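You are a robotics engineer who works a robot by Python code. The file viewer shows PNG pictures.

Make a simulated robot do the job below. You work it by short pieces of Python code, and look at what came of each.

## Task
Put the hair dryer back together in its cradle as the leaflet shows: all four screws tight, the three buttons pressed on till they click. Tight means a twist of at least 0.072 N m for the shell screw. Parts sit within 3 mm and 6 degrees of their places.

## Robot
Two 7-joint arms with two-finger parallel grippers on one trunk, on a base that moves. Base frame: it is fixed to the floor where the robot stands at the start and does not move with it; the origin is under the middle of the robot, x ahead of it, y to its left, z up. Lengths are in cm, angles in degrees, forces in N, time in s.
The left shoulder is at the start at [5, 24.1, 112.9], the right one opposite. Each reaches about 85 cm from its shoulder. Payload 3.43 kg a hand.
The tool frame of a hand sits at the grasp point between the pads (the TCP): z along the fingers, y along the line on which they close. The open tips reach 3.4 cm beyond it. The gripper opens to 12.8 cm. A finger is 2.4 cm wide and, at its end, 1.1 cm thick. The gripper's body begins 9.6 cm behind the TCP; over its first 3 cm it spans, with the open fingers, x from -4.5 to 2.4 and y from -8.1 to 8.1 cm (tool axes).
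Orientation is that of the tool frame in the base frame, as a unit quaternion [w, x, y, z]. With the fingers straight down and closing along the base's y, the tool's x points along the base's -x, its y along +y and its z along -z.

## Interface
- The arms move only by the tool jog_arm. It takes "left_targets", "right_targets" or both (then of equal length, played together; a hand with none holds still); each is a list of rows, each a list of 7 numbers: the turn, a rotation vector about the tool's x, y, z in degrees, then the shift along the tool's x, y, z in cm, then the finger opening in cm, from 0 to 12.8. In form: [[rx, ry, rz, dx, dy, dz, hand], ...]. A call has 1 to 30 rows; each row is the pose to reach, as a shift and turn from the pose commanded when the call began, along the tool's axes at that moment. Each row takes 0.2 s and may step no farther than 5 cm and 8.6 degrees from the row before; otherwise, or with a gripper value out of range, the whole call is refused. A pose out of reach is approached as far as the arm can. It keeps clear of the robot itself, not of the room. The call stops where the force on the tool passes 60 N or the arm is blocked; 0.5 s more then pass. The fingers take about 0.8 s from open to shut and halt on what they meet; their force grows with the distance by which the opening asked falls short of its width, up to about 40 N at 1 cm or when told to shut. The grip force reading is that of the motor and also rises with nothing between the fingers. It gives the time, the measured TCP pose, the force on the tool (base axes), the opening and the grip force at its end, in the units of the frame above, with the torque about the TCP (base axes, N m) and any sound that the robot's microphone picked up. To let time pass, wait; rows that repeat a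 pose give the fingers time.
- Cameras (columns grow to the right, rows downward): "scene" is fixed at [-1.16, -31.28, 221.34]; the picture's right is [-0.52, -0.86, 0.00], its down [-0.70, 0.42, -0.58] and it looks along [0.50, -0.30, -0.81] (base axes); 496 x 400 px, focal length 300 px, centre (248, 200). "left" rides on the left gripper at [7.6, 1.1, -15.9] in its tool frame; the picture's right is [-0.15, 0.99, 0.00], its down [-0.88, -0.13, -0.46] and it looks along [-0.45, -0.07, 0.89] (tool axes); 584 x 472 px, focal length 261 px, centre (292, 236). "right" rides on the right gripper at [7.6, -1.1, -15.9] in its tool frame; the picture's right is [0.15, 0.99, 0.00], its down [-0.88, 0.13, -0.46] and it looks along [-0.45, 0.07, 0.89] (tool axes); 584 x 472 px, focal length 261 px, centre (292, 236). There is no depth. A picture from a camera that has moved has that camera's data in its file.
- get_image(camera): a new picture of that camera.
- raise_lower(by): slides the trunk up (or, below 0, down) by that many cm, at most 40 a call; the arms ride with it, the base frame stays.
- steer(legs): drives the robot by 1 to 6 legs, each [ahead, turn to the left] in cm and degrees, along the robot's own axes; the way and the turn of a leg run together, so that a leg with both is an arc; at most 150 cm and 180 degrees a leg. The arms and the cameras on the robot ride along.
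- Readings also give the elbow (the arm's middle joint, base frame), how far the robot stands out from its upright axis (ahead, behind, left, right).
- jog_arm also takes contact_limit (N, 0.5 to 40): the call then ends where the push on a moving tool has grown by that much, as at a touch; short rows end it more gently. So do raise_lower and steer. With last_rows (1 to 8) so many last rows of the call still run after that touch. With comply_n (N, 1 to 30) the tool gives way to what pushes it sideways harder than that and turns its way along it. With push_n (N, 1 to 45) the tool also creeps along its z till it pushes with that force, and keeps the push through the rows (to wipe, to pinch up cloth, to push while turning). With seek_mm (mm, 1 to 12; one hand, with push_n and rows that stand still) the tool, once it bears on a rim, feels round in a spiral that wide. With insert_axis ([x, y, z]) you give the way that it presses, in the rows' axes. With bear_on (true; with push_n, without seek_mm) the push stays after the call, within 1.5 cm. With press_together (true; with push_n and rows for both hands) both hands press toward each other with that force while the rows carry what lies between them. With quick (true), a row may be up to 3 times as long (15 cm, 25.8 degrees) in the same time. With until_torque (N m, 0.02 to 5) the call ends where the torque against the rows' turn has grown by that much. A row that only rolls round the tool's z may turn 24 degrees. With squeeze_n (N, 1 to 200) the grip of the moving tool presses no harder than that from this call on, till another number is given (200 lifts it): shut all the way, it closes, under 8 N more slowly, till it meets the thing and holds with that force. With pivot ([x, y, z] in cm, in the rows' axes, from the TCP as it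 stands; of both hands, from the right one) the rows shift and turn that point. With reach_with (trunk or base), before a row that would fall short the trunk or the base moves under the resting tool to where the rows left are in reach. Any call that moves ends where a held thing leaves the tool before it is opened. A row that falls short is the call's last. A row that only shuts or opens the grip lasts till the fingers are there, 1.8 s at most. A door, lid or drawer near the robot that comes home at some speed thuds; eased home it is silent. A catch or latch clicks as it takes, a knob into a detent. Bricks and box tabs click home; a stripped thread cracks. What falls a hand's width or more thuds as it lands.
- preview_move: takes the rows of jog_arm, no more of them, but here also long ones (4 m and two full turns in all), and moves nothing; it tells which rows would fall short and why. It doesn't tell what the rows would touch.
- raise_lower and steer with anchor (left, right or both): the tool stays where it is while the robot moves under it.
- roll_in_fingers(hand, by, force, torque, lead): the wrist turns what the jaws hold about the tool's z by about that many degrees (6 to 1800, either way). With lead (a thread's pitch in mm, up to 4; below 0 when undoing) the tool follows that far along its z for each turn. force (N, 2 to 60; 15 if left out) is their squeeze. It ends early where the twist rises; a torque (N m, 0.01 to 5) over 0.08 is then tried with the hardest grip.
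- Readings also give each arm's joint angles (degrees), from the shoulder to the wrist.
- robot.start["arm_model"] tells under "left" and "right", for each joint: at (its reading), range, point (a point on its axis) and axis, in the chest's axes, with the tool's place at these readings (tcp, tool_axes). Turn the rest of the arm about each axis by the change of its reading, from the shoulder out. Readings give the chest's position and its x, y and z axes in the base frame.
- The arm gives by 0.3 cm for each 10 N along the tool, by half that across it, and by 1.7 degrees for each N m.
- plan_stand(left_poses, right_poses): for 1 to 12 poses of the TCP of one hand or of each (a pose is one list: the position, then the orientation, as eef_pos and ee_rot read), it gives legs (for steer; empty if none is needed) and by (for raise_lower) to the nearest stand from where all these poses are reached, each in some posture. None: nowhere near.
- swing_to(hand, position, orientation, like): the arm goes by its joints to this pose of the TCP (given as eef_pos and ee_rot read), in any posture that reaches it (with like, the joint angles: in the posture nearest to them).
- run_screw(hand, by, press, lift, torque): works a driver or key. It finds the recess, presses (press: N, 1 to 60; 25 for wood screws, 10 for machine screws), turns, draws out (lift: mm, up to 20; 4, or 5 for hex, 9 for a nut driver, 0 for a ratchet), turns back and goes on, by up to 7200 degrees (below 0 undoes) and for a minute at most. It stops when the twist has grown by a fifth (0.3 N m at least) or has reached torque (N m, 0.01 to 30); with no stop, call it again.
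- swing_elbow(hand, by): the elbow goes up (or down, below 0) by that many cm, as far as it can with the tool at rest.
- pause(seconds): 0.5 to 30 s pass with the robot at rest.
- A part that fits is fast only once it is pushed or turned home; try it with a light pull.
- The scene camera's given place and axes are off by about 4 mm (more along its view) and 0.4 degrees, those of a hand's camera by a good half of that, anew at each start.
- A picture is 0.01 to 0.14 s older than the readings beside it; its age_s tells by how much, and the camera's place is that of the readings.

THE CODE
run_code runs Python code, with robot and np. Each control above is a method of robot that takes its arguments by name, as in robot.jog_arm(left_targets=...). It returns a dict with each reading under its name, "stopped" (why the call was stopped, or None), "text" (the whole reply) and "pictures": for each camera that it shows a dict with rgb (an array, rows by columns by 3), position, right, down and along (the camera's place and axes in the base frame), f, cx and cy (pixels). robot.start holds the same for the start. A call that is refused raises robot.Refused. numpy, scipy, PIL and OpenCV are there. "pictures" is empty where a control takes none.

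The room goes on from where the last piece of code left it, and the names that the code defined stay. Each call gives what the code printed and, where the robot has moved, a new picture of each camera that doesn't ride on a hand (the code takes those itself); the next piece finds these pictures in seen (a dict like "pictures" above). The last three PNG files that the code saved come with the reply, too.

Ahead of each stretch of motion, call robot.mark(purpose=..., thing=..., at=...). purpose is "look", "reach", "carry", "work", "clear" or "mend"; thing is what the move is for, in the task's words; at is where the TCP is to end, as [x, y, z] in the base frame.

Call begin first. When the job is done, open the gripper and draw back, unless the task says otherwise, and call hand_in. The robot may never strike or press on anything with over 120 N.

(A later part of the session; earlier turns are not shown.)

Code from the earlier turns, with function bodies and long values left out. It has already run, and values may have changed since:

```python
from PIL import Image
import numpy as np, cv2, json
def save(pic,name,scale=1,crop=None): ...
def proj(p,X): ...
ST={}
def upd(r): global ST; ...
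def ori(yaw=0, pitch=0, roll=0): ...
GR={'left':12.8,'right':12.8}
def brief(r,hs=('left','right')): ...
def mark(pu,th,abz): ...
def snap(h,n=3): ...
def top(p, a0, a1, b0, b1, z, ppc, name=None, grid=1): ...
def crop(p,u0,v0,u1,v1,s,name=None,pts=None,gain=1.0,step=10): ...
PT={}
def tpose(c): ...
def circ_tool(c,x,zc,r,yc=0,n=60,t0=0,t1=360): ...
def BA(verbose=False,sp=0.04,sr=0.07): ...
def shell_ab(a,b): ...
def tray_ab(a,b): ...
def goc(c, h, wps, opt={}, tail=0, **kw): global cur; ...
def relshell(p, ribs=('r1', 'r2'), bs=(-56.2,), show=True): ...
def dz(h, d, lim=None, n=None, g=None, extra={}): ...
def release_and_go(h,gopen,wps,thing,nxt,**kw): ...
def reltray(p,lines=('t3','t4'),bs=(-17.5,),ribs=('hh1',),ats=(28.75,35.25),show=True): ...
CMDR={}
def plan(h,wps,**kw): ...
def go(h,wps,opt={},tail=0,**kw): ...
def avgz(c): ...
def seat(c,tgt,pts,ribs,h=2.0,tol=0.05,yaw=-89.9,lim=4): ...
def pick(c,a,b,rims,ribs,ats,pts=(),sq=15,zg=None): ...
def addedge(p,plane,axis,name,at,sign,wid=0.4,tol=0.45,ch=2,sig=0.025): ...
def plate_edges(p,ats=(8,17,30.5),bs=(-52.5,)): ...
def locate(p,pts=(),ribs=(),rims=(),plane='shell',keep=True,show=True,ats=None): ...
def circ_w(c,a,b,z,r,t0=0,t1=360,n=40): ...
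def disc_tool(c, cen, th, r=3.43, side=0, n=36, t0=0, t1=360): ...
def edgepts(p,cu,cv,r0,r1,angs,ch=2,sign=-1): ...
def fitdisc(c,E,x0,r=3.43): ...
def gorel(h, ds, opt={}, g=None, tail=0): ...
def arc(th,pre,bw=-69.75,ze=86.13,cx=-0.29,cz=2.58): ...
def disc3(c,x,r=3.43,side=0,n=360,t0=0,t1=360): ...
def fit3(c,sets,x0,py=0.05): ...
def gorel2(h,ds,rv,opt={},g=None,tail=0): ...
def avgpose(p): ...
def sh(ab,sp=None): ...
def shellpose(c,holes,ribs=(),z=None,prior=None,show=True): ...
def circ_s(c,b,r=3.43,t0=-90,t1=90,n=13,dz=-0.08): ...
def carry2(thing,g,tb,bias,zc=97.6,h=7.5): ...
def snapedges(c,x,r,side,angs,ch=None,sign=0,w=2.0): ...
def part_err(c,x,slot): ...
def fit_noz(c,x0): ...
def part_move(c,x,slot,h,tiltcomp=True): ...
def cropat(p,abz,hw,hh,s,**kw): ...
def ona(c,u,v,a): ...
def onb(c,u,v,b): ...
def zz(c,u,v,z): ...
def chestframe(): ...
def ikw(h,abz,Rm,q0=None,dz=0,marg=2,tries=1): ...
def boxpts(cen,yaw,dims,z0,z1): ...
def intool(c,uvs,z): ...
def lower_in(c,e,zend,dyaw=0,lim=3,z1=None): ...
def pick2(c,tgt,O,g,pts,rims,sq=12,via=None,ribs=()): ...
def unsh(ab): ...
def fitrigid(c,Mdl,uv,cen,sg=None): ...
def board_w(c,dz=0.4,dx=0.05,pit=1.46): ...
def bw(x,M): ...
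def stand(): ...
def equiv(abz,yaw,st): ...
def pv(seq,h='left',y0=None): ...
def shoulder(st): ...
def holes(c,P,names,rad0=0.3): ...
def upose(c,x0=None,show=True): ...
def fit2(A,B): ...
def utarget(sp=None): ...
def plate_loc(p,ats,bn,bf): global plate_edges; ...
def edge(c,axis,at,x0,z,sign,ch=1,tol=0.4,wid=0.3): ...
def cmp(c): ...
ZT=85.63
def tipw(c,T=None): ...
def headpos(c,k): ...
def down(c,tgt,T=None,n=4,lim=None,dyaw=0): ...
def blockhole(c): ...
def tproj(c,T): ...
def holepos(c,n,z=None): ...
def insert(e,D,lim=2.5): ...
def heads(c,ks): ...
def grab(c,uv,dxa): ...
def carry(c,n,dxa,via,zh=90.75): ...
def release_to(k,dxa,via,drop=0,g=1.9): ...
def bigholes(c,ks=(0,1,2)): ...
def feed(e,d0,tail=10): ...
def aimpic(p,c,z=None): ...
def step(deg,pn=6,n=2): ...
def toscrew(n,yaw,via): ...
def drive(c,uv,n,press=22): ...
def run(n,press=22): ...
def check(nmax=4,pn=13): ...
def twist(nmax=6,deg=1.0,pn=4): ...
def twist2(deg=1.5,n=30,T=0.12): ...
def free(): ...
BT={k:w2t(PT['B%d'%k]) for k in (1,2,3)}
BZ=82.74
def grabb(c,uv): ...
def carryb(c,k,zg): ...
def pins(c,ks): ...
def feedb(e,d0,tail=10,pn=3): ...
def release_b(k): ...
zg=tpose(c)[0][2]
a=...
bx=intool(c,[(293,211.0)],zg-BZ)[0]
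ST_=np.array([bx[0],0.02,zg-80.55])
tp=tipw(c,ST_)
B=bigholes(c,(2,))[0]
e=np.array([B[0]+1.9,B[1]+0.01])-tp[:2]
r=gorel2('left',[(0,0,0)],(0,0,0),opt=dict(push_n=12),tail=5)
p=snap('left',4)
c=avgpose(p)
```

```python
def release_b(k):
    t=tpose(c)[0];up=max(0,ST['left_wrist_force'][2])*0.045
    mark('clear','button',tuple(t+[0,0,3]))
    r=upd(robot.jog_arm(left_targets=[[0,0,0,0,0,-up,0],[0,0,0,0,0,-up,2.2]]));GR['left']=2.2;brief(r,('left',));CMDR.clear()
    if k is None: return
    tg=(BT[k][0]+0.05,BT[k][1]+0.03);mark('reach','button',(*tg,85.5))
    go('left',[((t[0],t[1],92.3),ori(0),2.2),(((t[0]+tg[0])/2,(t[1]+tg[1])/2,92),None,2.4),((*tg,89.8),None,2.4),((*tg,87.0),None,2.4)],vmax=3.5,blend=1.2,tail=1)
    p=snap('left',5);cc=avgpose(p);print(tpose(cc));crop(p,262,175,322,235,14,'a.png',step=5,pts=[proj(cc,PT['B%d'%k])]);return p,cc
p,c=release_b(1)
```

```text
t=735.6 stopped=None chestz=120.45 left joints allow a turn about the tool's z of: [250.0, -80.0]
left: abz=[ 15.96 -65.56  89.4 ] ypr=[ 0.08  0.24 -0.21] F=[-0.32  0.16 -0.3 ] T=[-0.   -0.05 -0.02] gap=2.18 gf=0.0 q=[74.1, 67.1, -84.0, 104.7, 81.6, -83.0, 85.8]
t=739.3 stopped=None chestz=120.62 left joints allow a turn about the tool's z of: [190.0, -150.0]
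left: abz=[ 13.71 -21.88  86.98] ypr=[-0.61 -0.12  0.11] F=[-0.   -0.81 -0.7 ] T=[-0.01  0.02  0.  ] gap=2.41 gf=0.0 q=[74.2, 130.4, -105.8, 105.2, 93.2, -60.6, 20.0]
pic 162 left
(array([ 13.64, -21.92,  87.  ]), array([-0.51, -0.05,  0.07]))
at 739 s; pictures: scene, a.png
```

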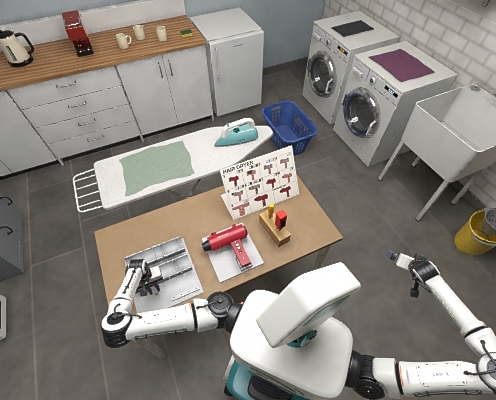

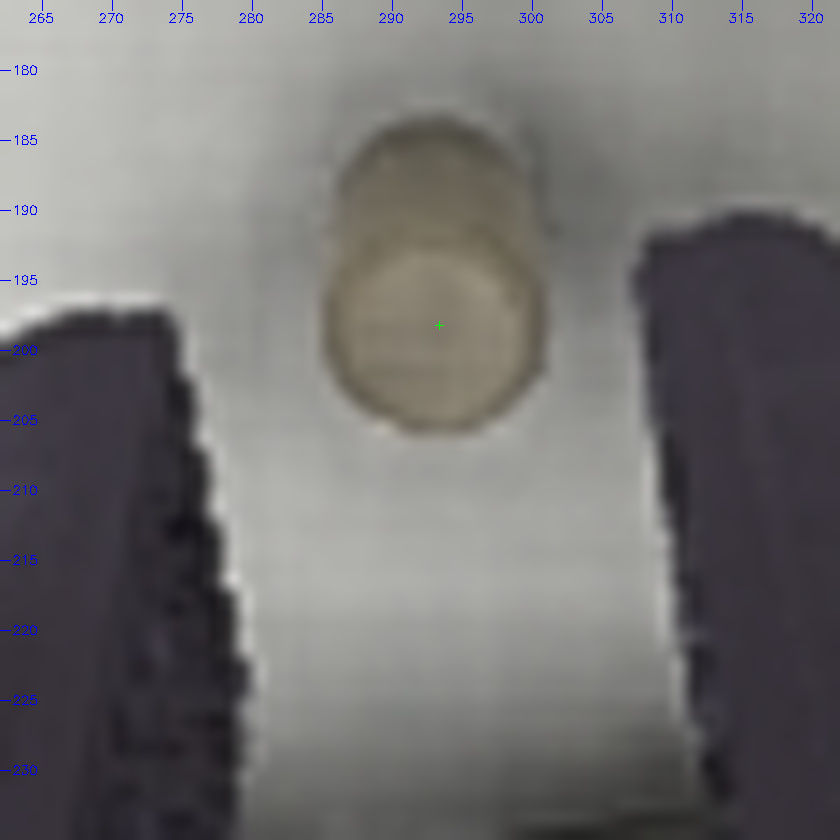

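```python
p,c,r=grabb(c,(293.2,198.9));zg=tpose(c)[0][2]
a=crop(p,262,175,322,235,12,gain=1.5,step=5)
if 1.05<r['left_finger_gap']<1.4:
    p,c=carryb(c,2,zg);save(p,'l.png',2)
    b=crop(p,262,175,322,235,12,gain=1.5,step=5);a=np.hstack([a,b])
    print(bigholes(c,(2,)))
Image.fromarray(a).save('a.png')
```

```text
top [ 13.17 -21.82  82.74] move [-0.47  0.1  -1.5 ]
t=740.4 stopped=None chestz=120.33 left joints allow a turn about the tool's z of: [190.0, -150.0]
left: abz=[ 13.22 -21.82  85.69] ypr=[-0.61 -0.01  0.11] F=[0.15 0.42 0.1 ] T=[ 0.01 -0.02 -0.02] gap=2.41 gf=0.0 q=[74.5, 130.1, -107.8, 105.2, 92.4, -58.9, 20.3]
t=741.4 stopped=None chestz=120.33 left joints allow a turn about the tool's z of: [190.0, -150.0]
left: abz=[ 13.23 -21.81  85.55] ypr=[-0.61 -0.01  0.11] F=[-0.61  0.03  0.5 ] T=[-0.    0.01  0.04] gap=1.17 gf=22.8 q=[74.5, 130.0, -108.1, 105.2, 92.3, -58.7, 20.4]
pic 163 left
(array([ 13.18, -21.83,  85.53]), array([-0.52, -0.03,  0.09]))
t=745.2 stopped=None chestz=120.82 left joints allow a turn about the tool's z of: [260.0, -80.0]
left: abz=[ 14.04 -65.4   91.52] ypr=[ 0.07 -0.11 -0.01] F=[0.01 0.71 0.1 ] T=[-0.01 -0.    0.01] gap=1.17 gf=23.2 q=[71.4, 67.9, -78.3, 109.2, 81.8, -87.0, 88.8]
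pic 164 left
(array([ 13.99, -65.45,  91.43]), array([ 0.1 , -0.13, -0.02]))
[array([ 14.  , -65.52,   0.71])]
at 745 s; pictures: scene, l.png, a.png
```

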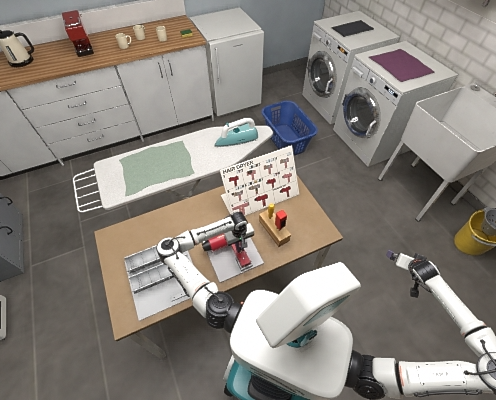

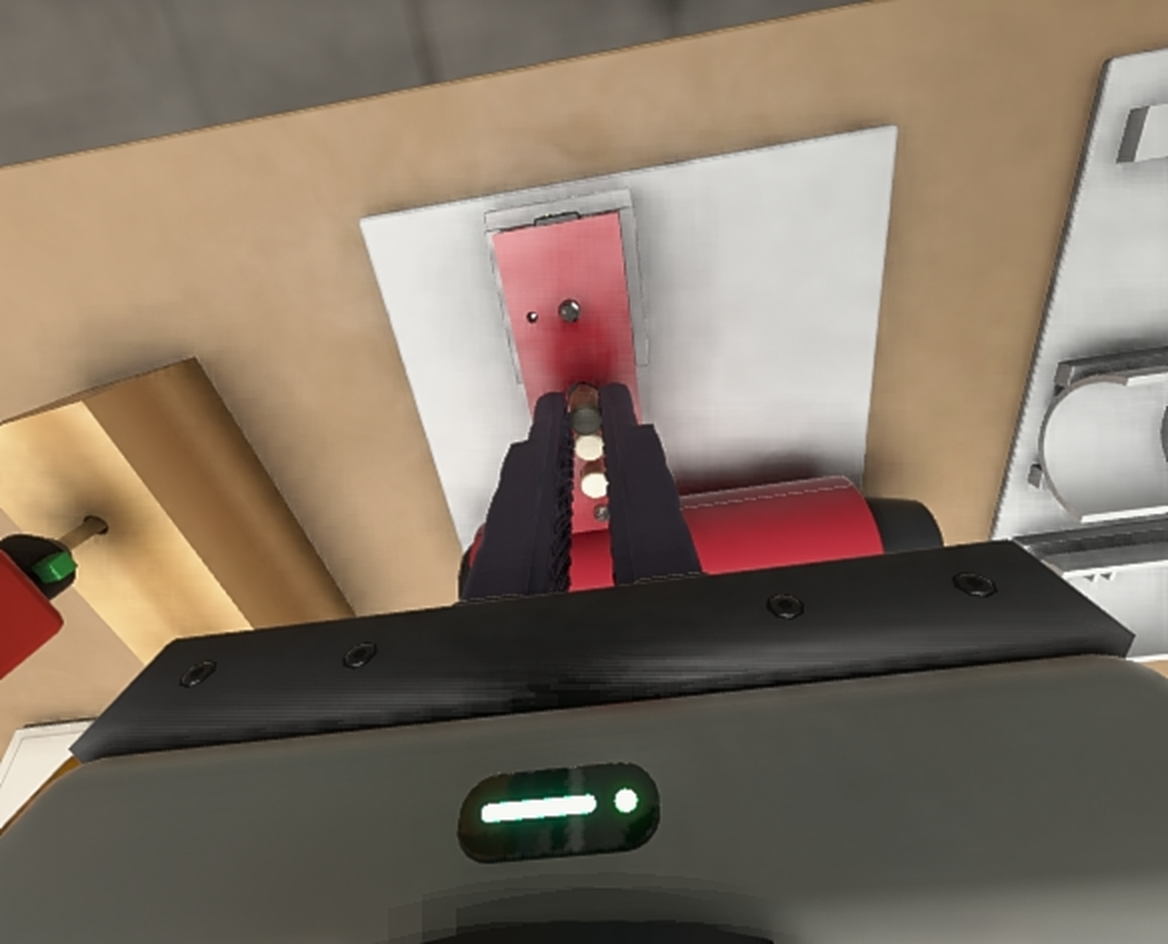

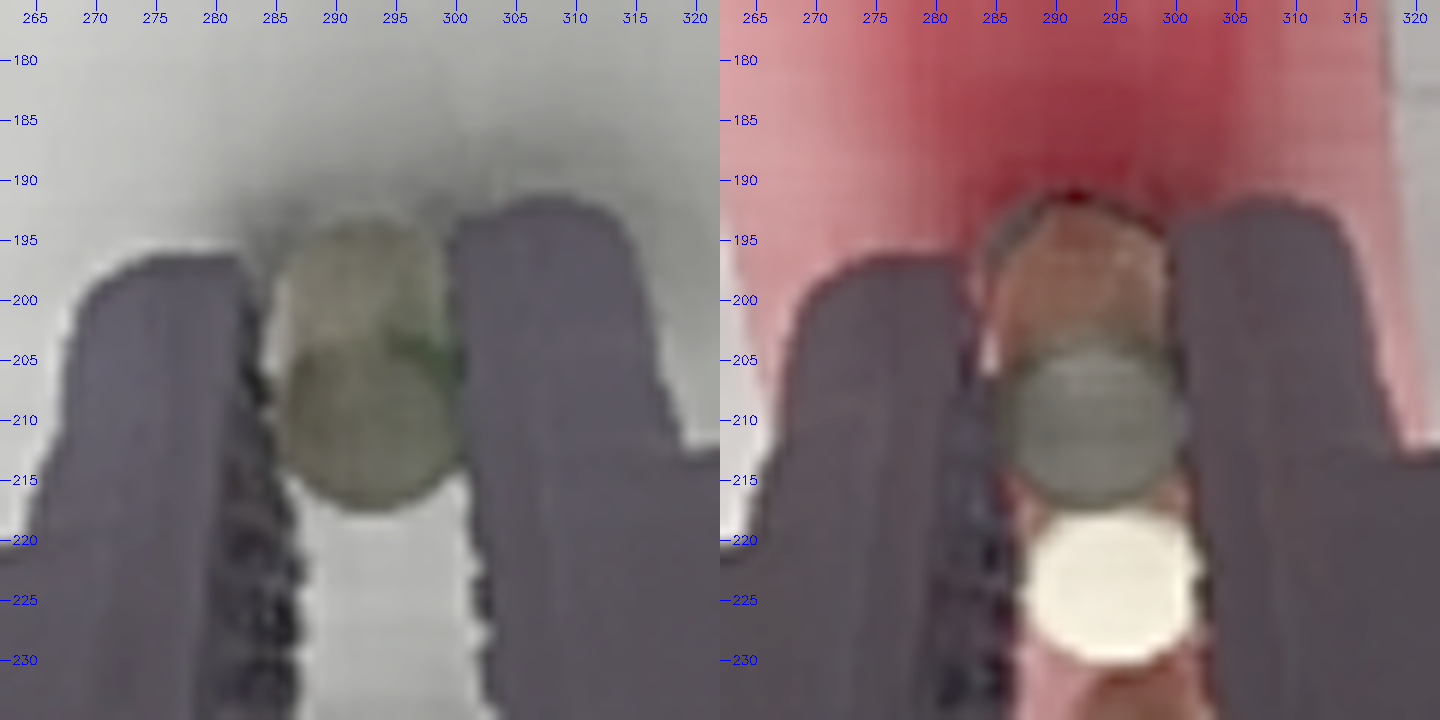

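```python
bx=intool(c,[(292.9,210.3)],zg-BZ)[0];ST_=np.array([bx[0],0.02,zg-80.55]);tp=tipw(c,ST_);B=bigholes(c,(2,))[0]
print('sides',edge(c,1,9,-63.15,ZT,1),edge(c,1,9,-67.9,ZT,-1),'end',edge(c,0,-64,7.15,ZT,-1),'screw',zz(c,284.8,155.3,86.02),'button',zz(c,294.6,223.6,86.62))
e=B[:2]-tp[:2];print(bx,tp,e)
p,c=feedb(e,0.6,12,pn=1.5)
crop(p,262,175,322,235,14,'a.png',gain=1.5,step=5) is None
```

```text
sides -63.123 -68.012 end 6.966 screw [ 10.24 -65.54  86.02] button [ 15.94 -65.59  86.62]
[0.08 0.   2.79] [ 13.9  -65.43  86.45] [ 0.1 -0.1]
t=748.5 stopped=None chestz=120.82 left joints allow a turn about the tool's z of: [260.0, -80.0]
left: abz=[ 14.14 -65.6   89.83] ypr=[-0.04 -0.12  0.11] F=[-0.03 -0.61  0.1 ] T=[-0.03  0.02 -0.03] gap=1.17 gf=22.6 q=[69.8, 67.3, -78.9, 108.1, 80.4, -85.1, 88.5]
pic 165 left
(array([ 14.13, -65.59,  89.83]), array([ 0.07, -0.17,  0.03])) bottom [ 14.04 -65.56  84.85]
at 749 s; pictures: scene, a.png
```

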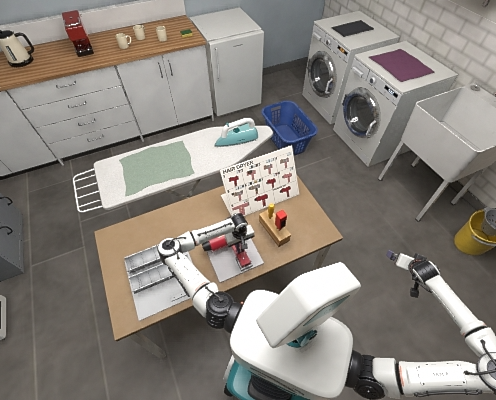

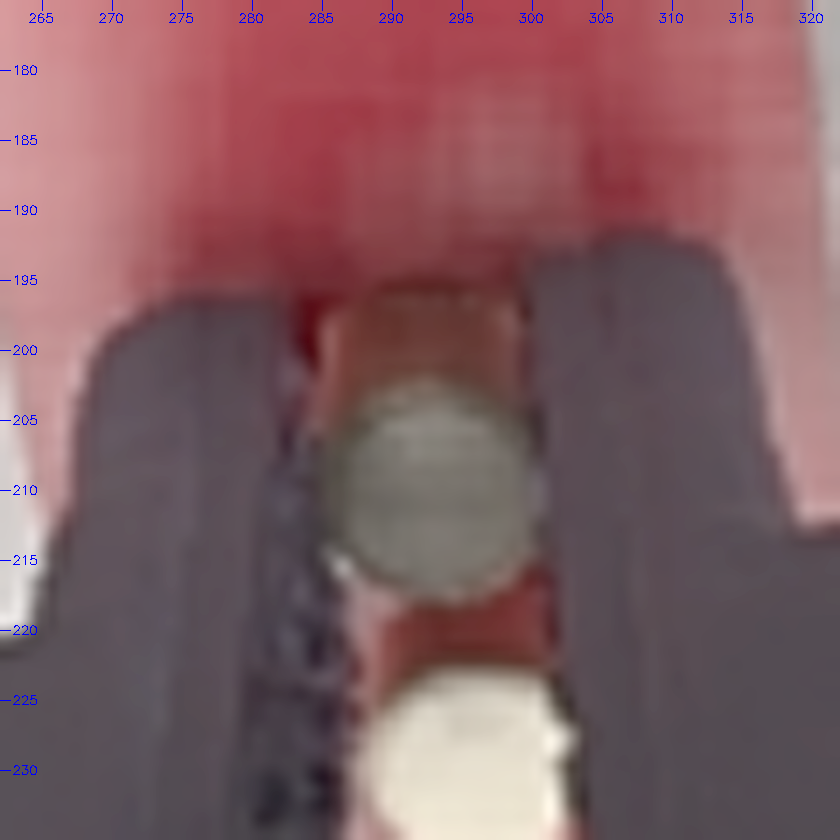

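```python
mark('work','button',(14.05,-65.57,89.4))
r=gorel2('left',[(0,0,0)],(0,0,0),opt=dict(push_n=12),tail=5)
p=snap('left',4);c=avgpose(p);print(tpose(c),'bottom',tipw(c,ST_))
```

```text
t=749.9 stopped=None chestz=120.7 left joints allow a turn about the tool's z of: [260.0, -80.0]|heard: snap
left: abz=[ 14.17 -65.57  89.36] ypr=[ 0.07 -0.    0.  ] F=[-1.1   3.19 11.8 ] T=[ 0.1   0.06 -0.04] gap=1.17 gf=22.4 q=[69.1, 67.0, -79.1, 107.8, 79.9, -84.5, 88.5]
pic 166 left
(array([ 14.08, -65.62,  89.4 ]), array([ 0.09,  0.05, -0.01])) bottom [ 14.01 -65.6   84.42]
at 750 s; pictures: scene
```

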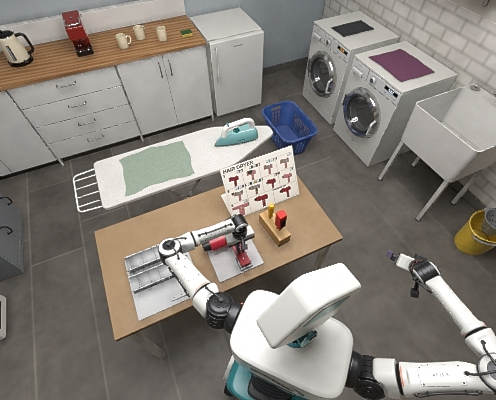

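```python
release_b(None)
t=tpose(c)[0];mark('clear','hair dryer',(19,-62,109))
r=go('left',[((t[0],t[1],93),ori(0),2.4),((19,-62,109),ori(0),12.8)],vmax=3.2,blend=1.2,opt=dict(squeeze_n=200))
p=snap('left',8);save(p,'l.png',2);c=avgpose(p);print(tpose(c))
top(c,4,34,-78,-47,85.8,32,'a.png',2)
s=dict(robot.get_image(camera='scene')['pictures']['scene']);crop(s,110,160,350,330,5,'b.png',step=50) is None
```

```text
t=750.8 stopped=None chestz=120.7 left joints allow a turn about the tool's z of: [260.0, -80.0]
left: abz=[ 14.2  -65.58  89.45] ypr=[-0.04 -0.11 -0.01] F=[ 1.03 -0.98  0.8 ] T=[-0.02 -0.04 -0.04] gap=2.16 gf=0.0 q=[69.1, 67.0, -79.0, 108.0, 79.8, -84.6, 88.6]
t=752.8 stopped=None chestz=120.71 left joints allow a turn about the tool's z of: [250.0, -90.0]
left: abz=[ 19.09 -62.09 109.  ] ypr=[-0.04 -0.1  -0.24] F=[ 0.17 -0.58 -0.9 ] T=[-0.    0.02  0.01] gap=12.76 gf=0.1 q=[87.3, 69.0, -64.8, 99.1, 93.0, -112.3, 78.5]
pic 167 left
(array([ 19.08, -62.11, 108.95]), array([ 0.06, -0.09, -0.27]))
at 753 s; pictures: scene, l.png, a.png, b.png
```

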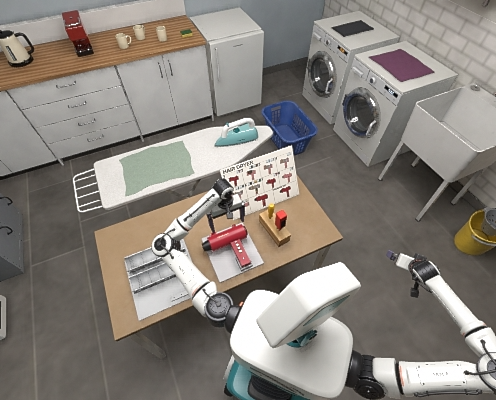

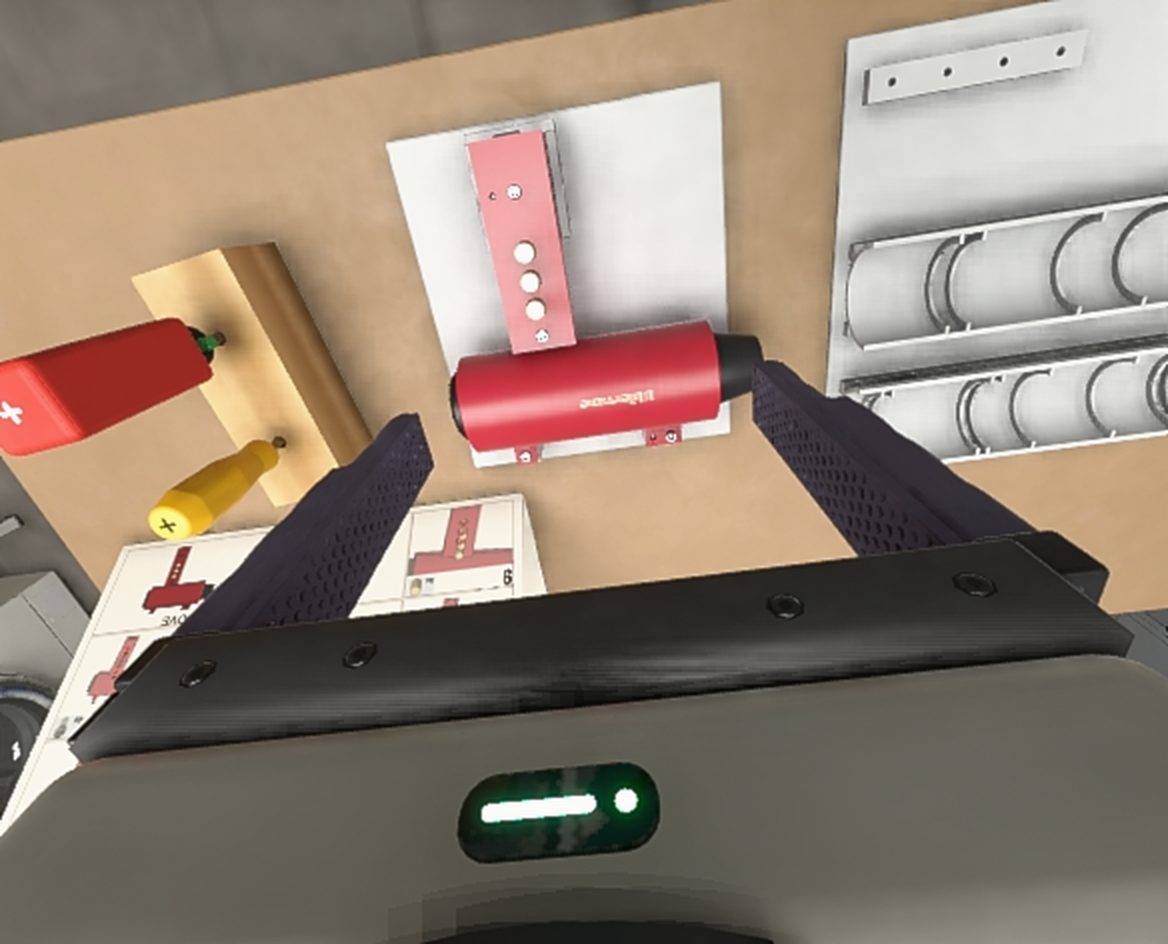

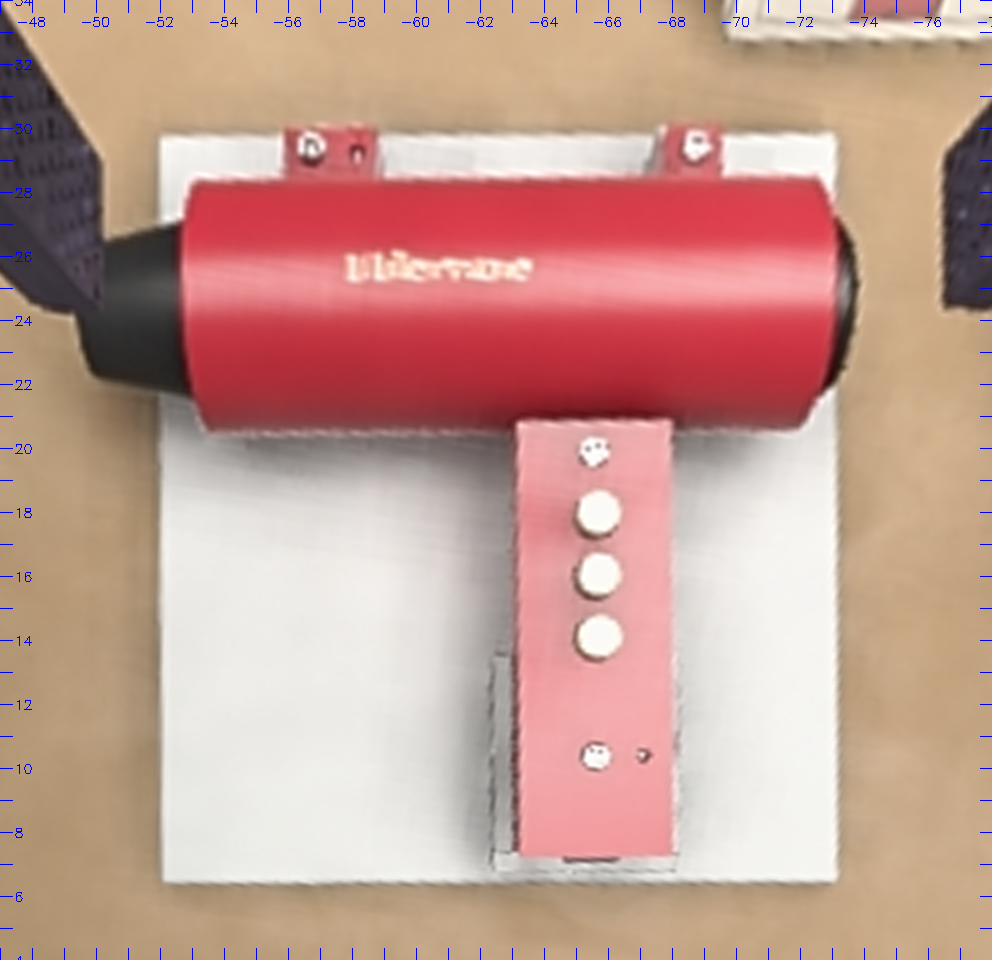

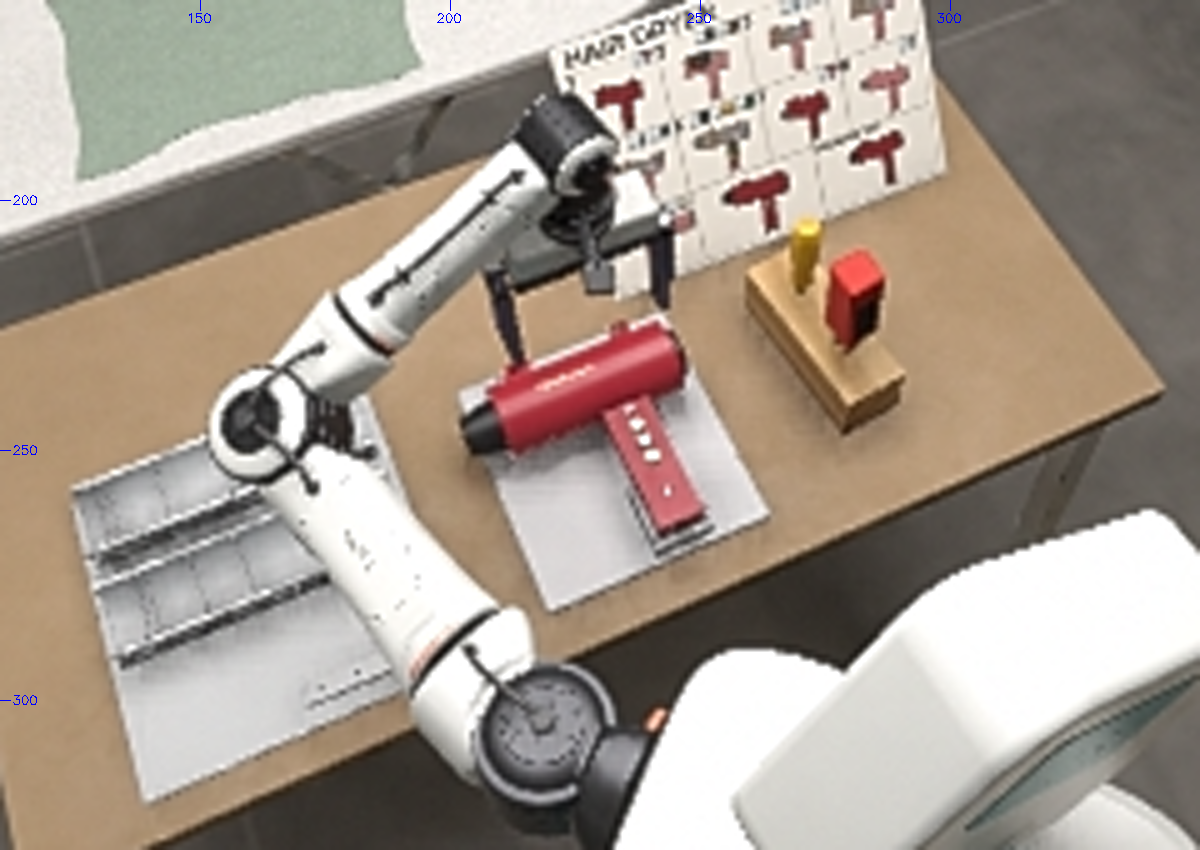

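Request:
hand_in()

```text
Handed in.
```

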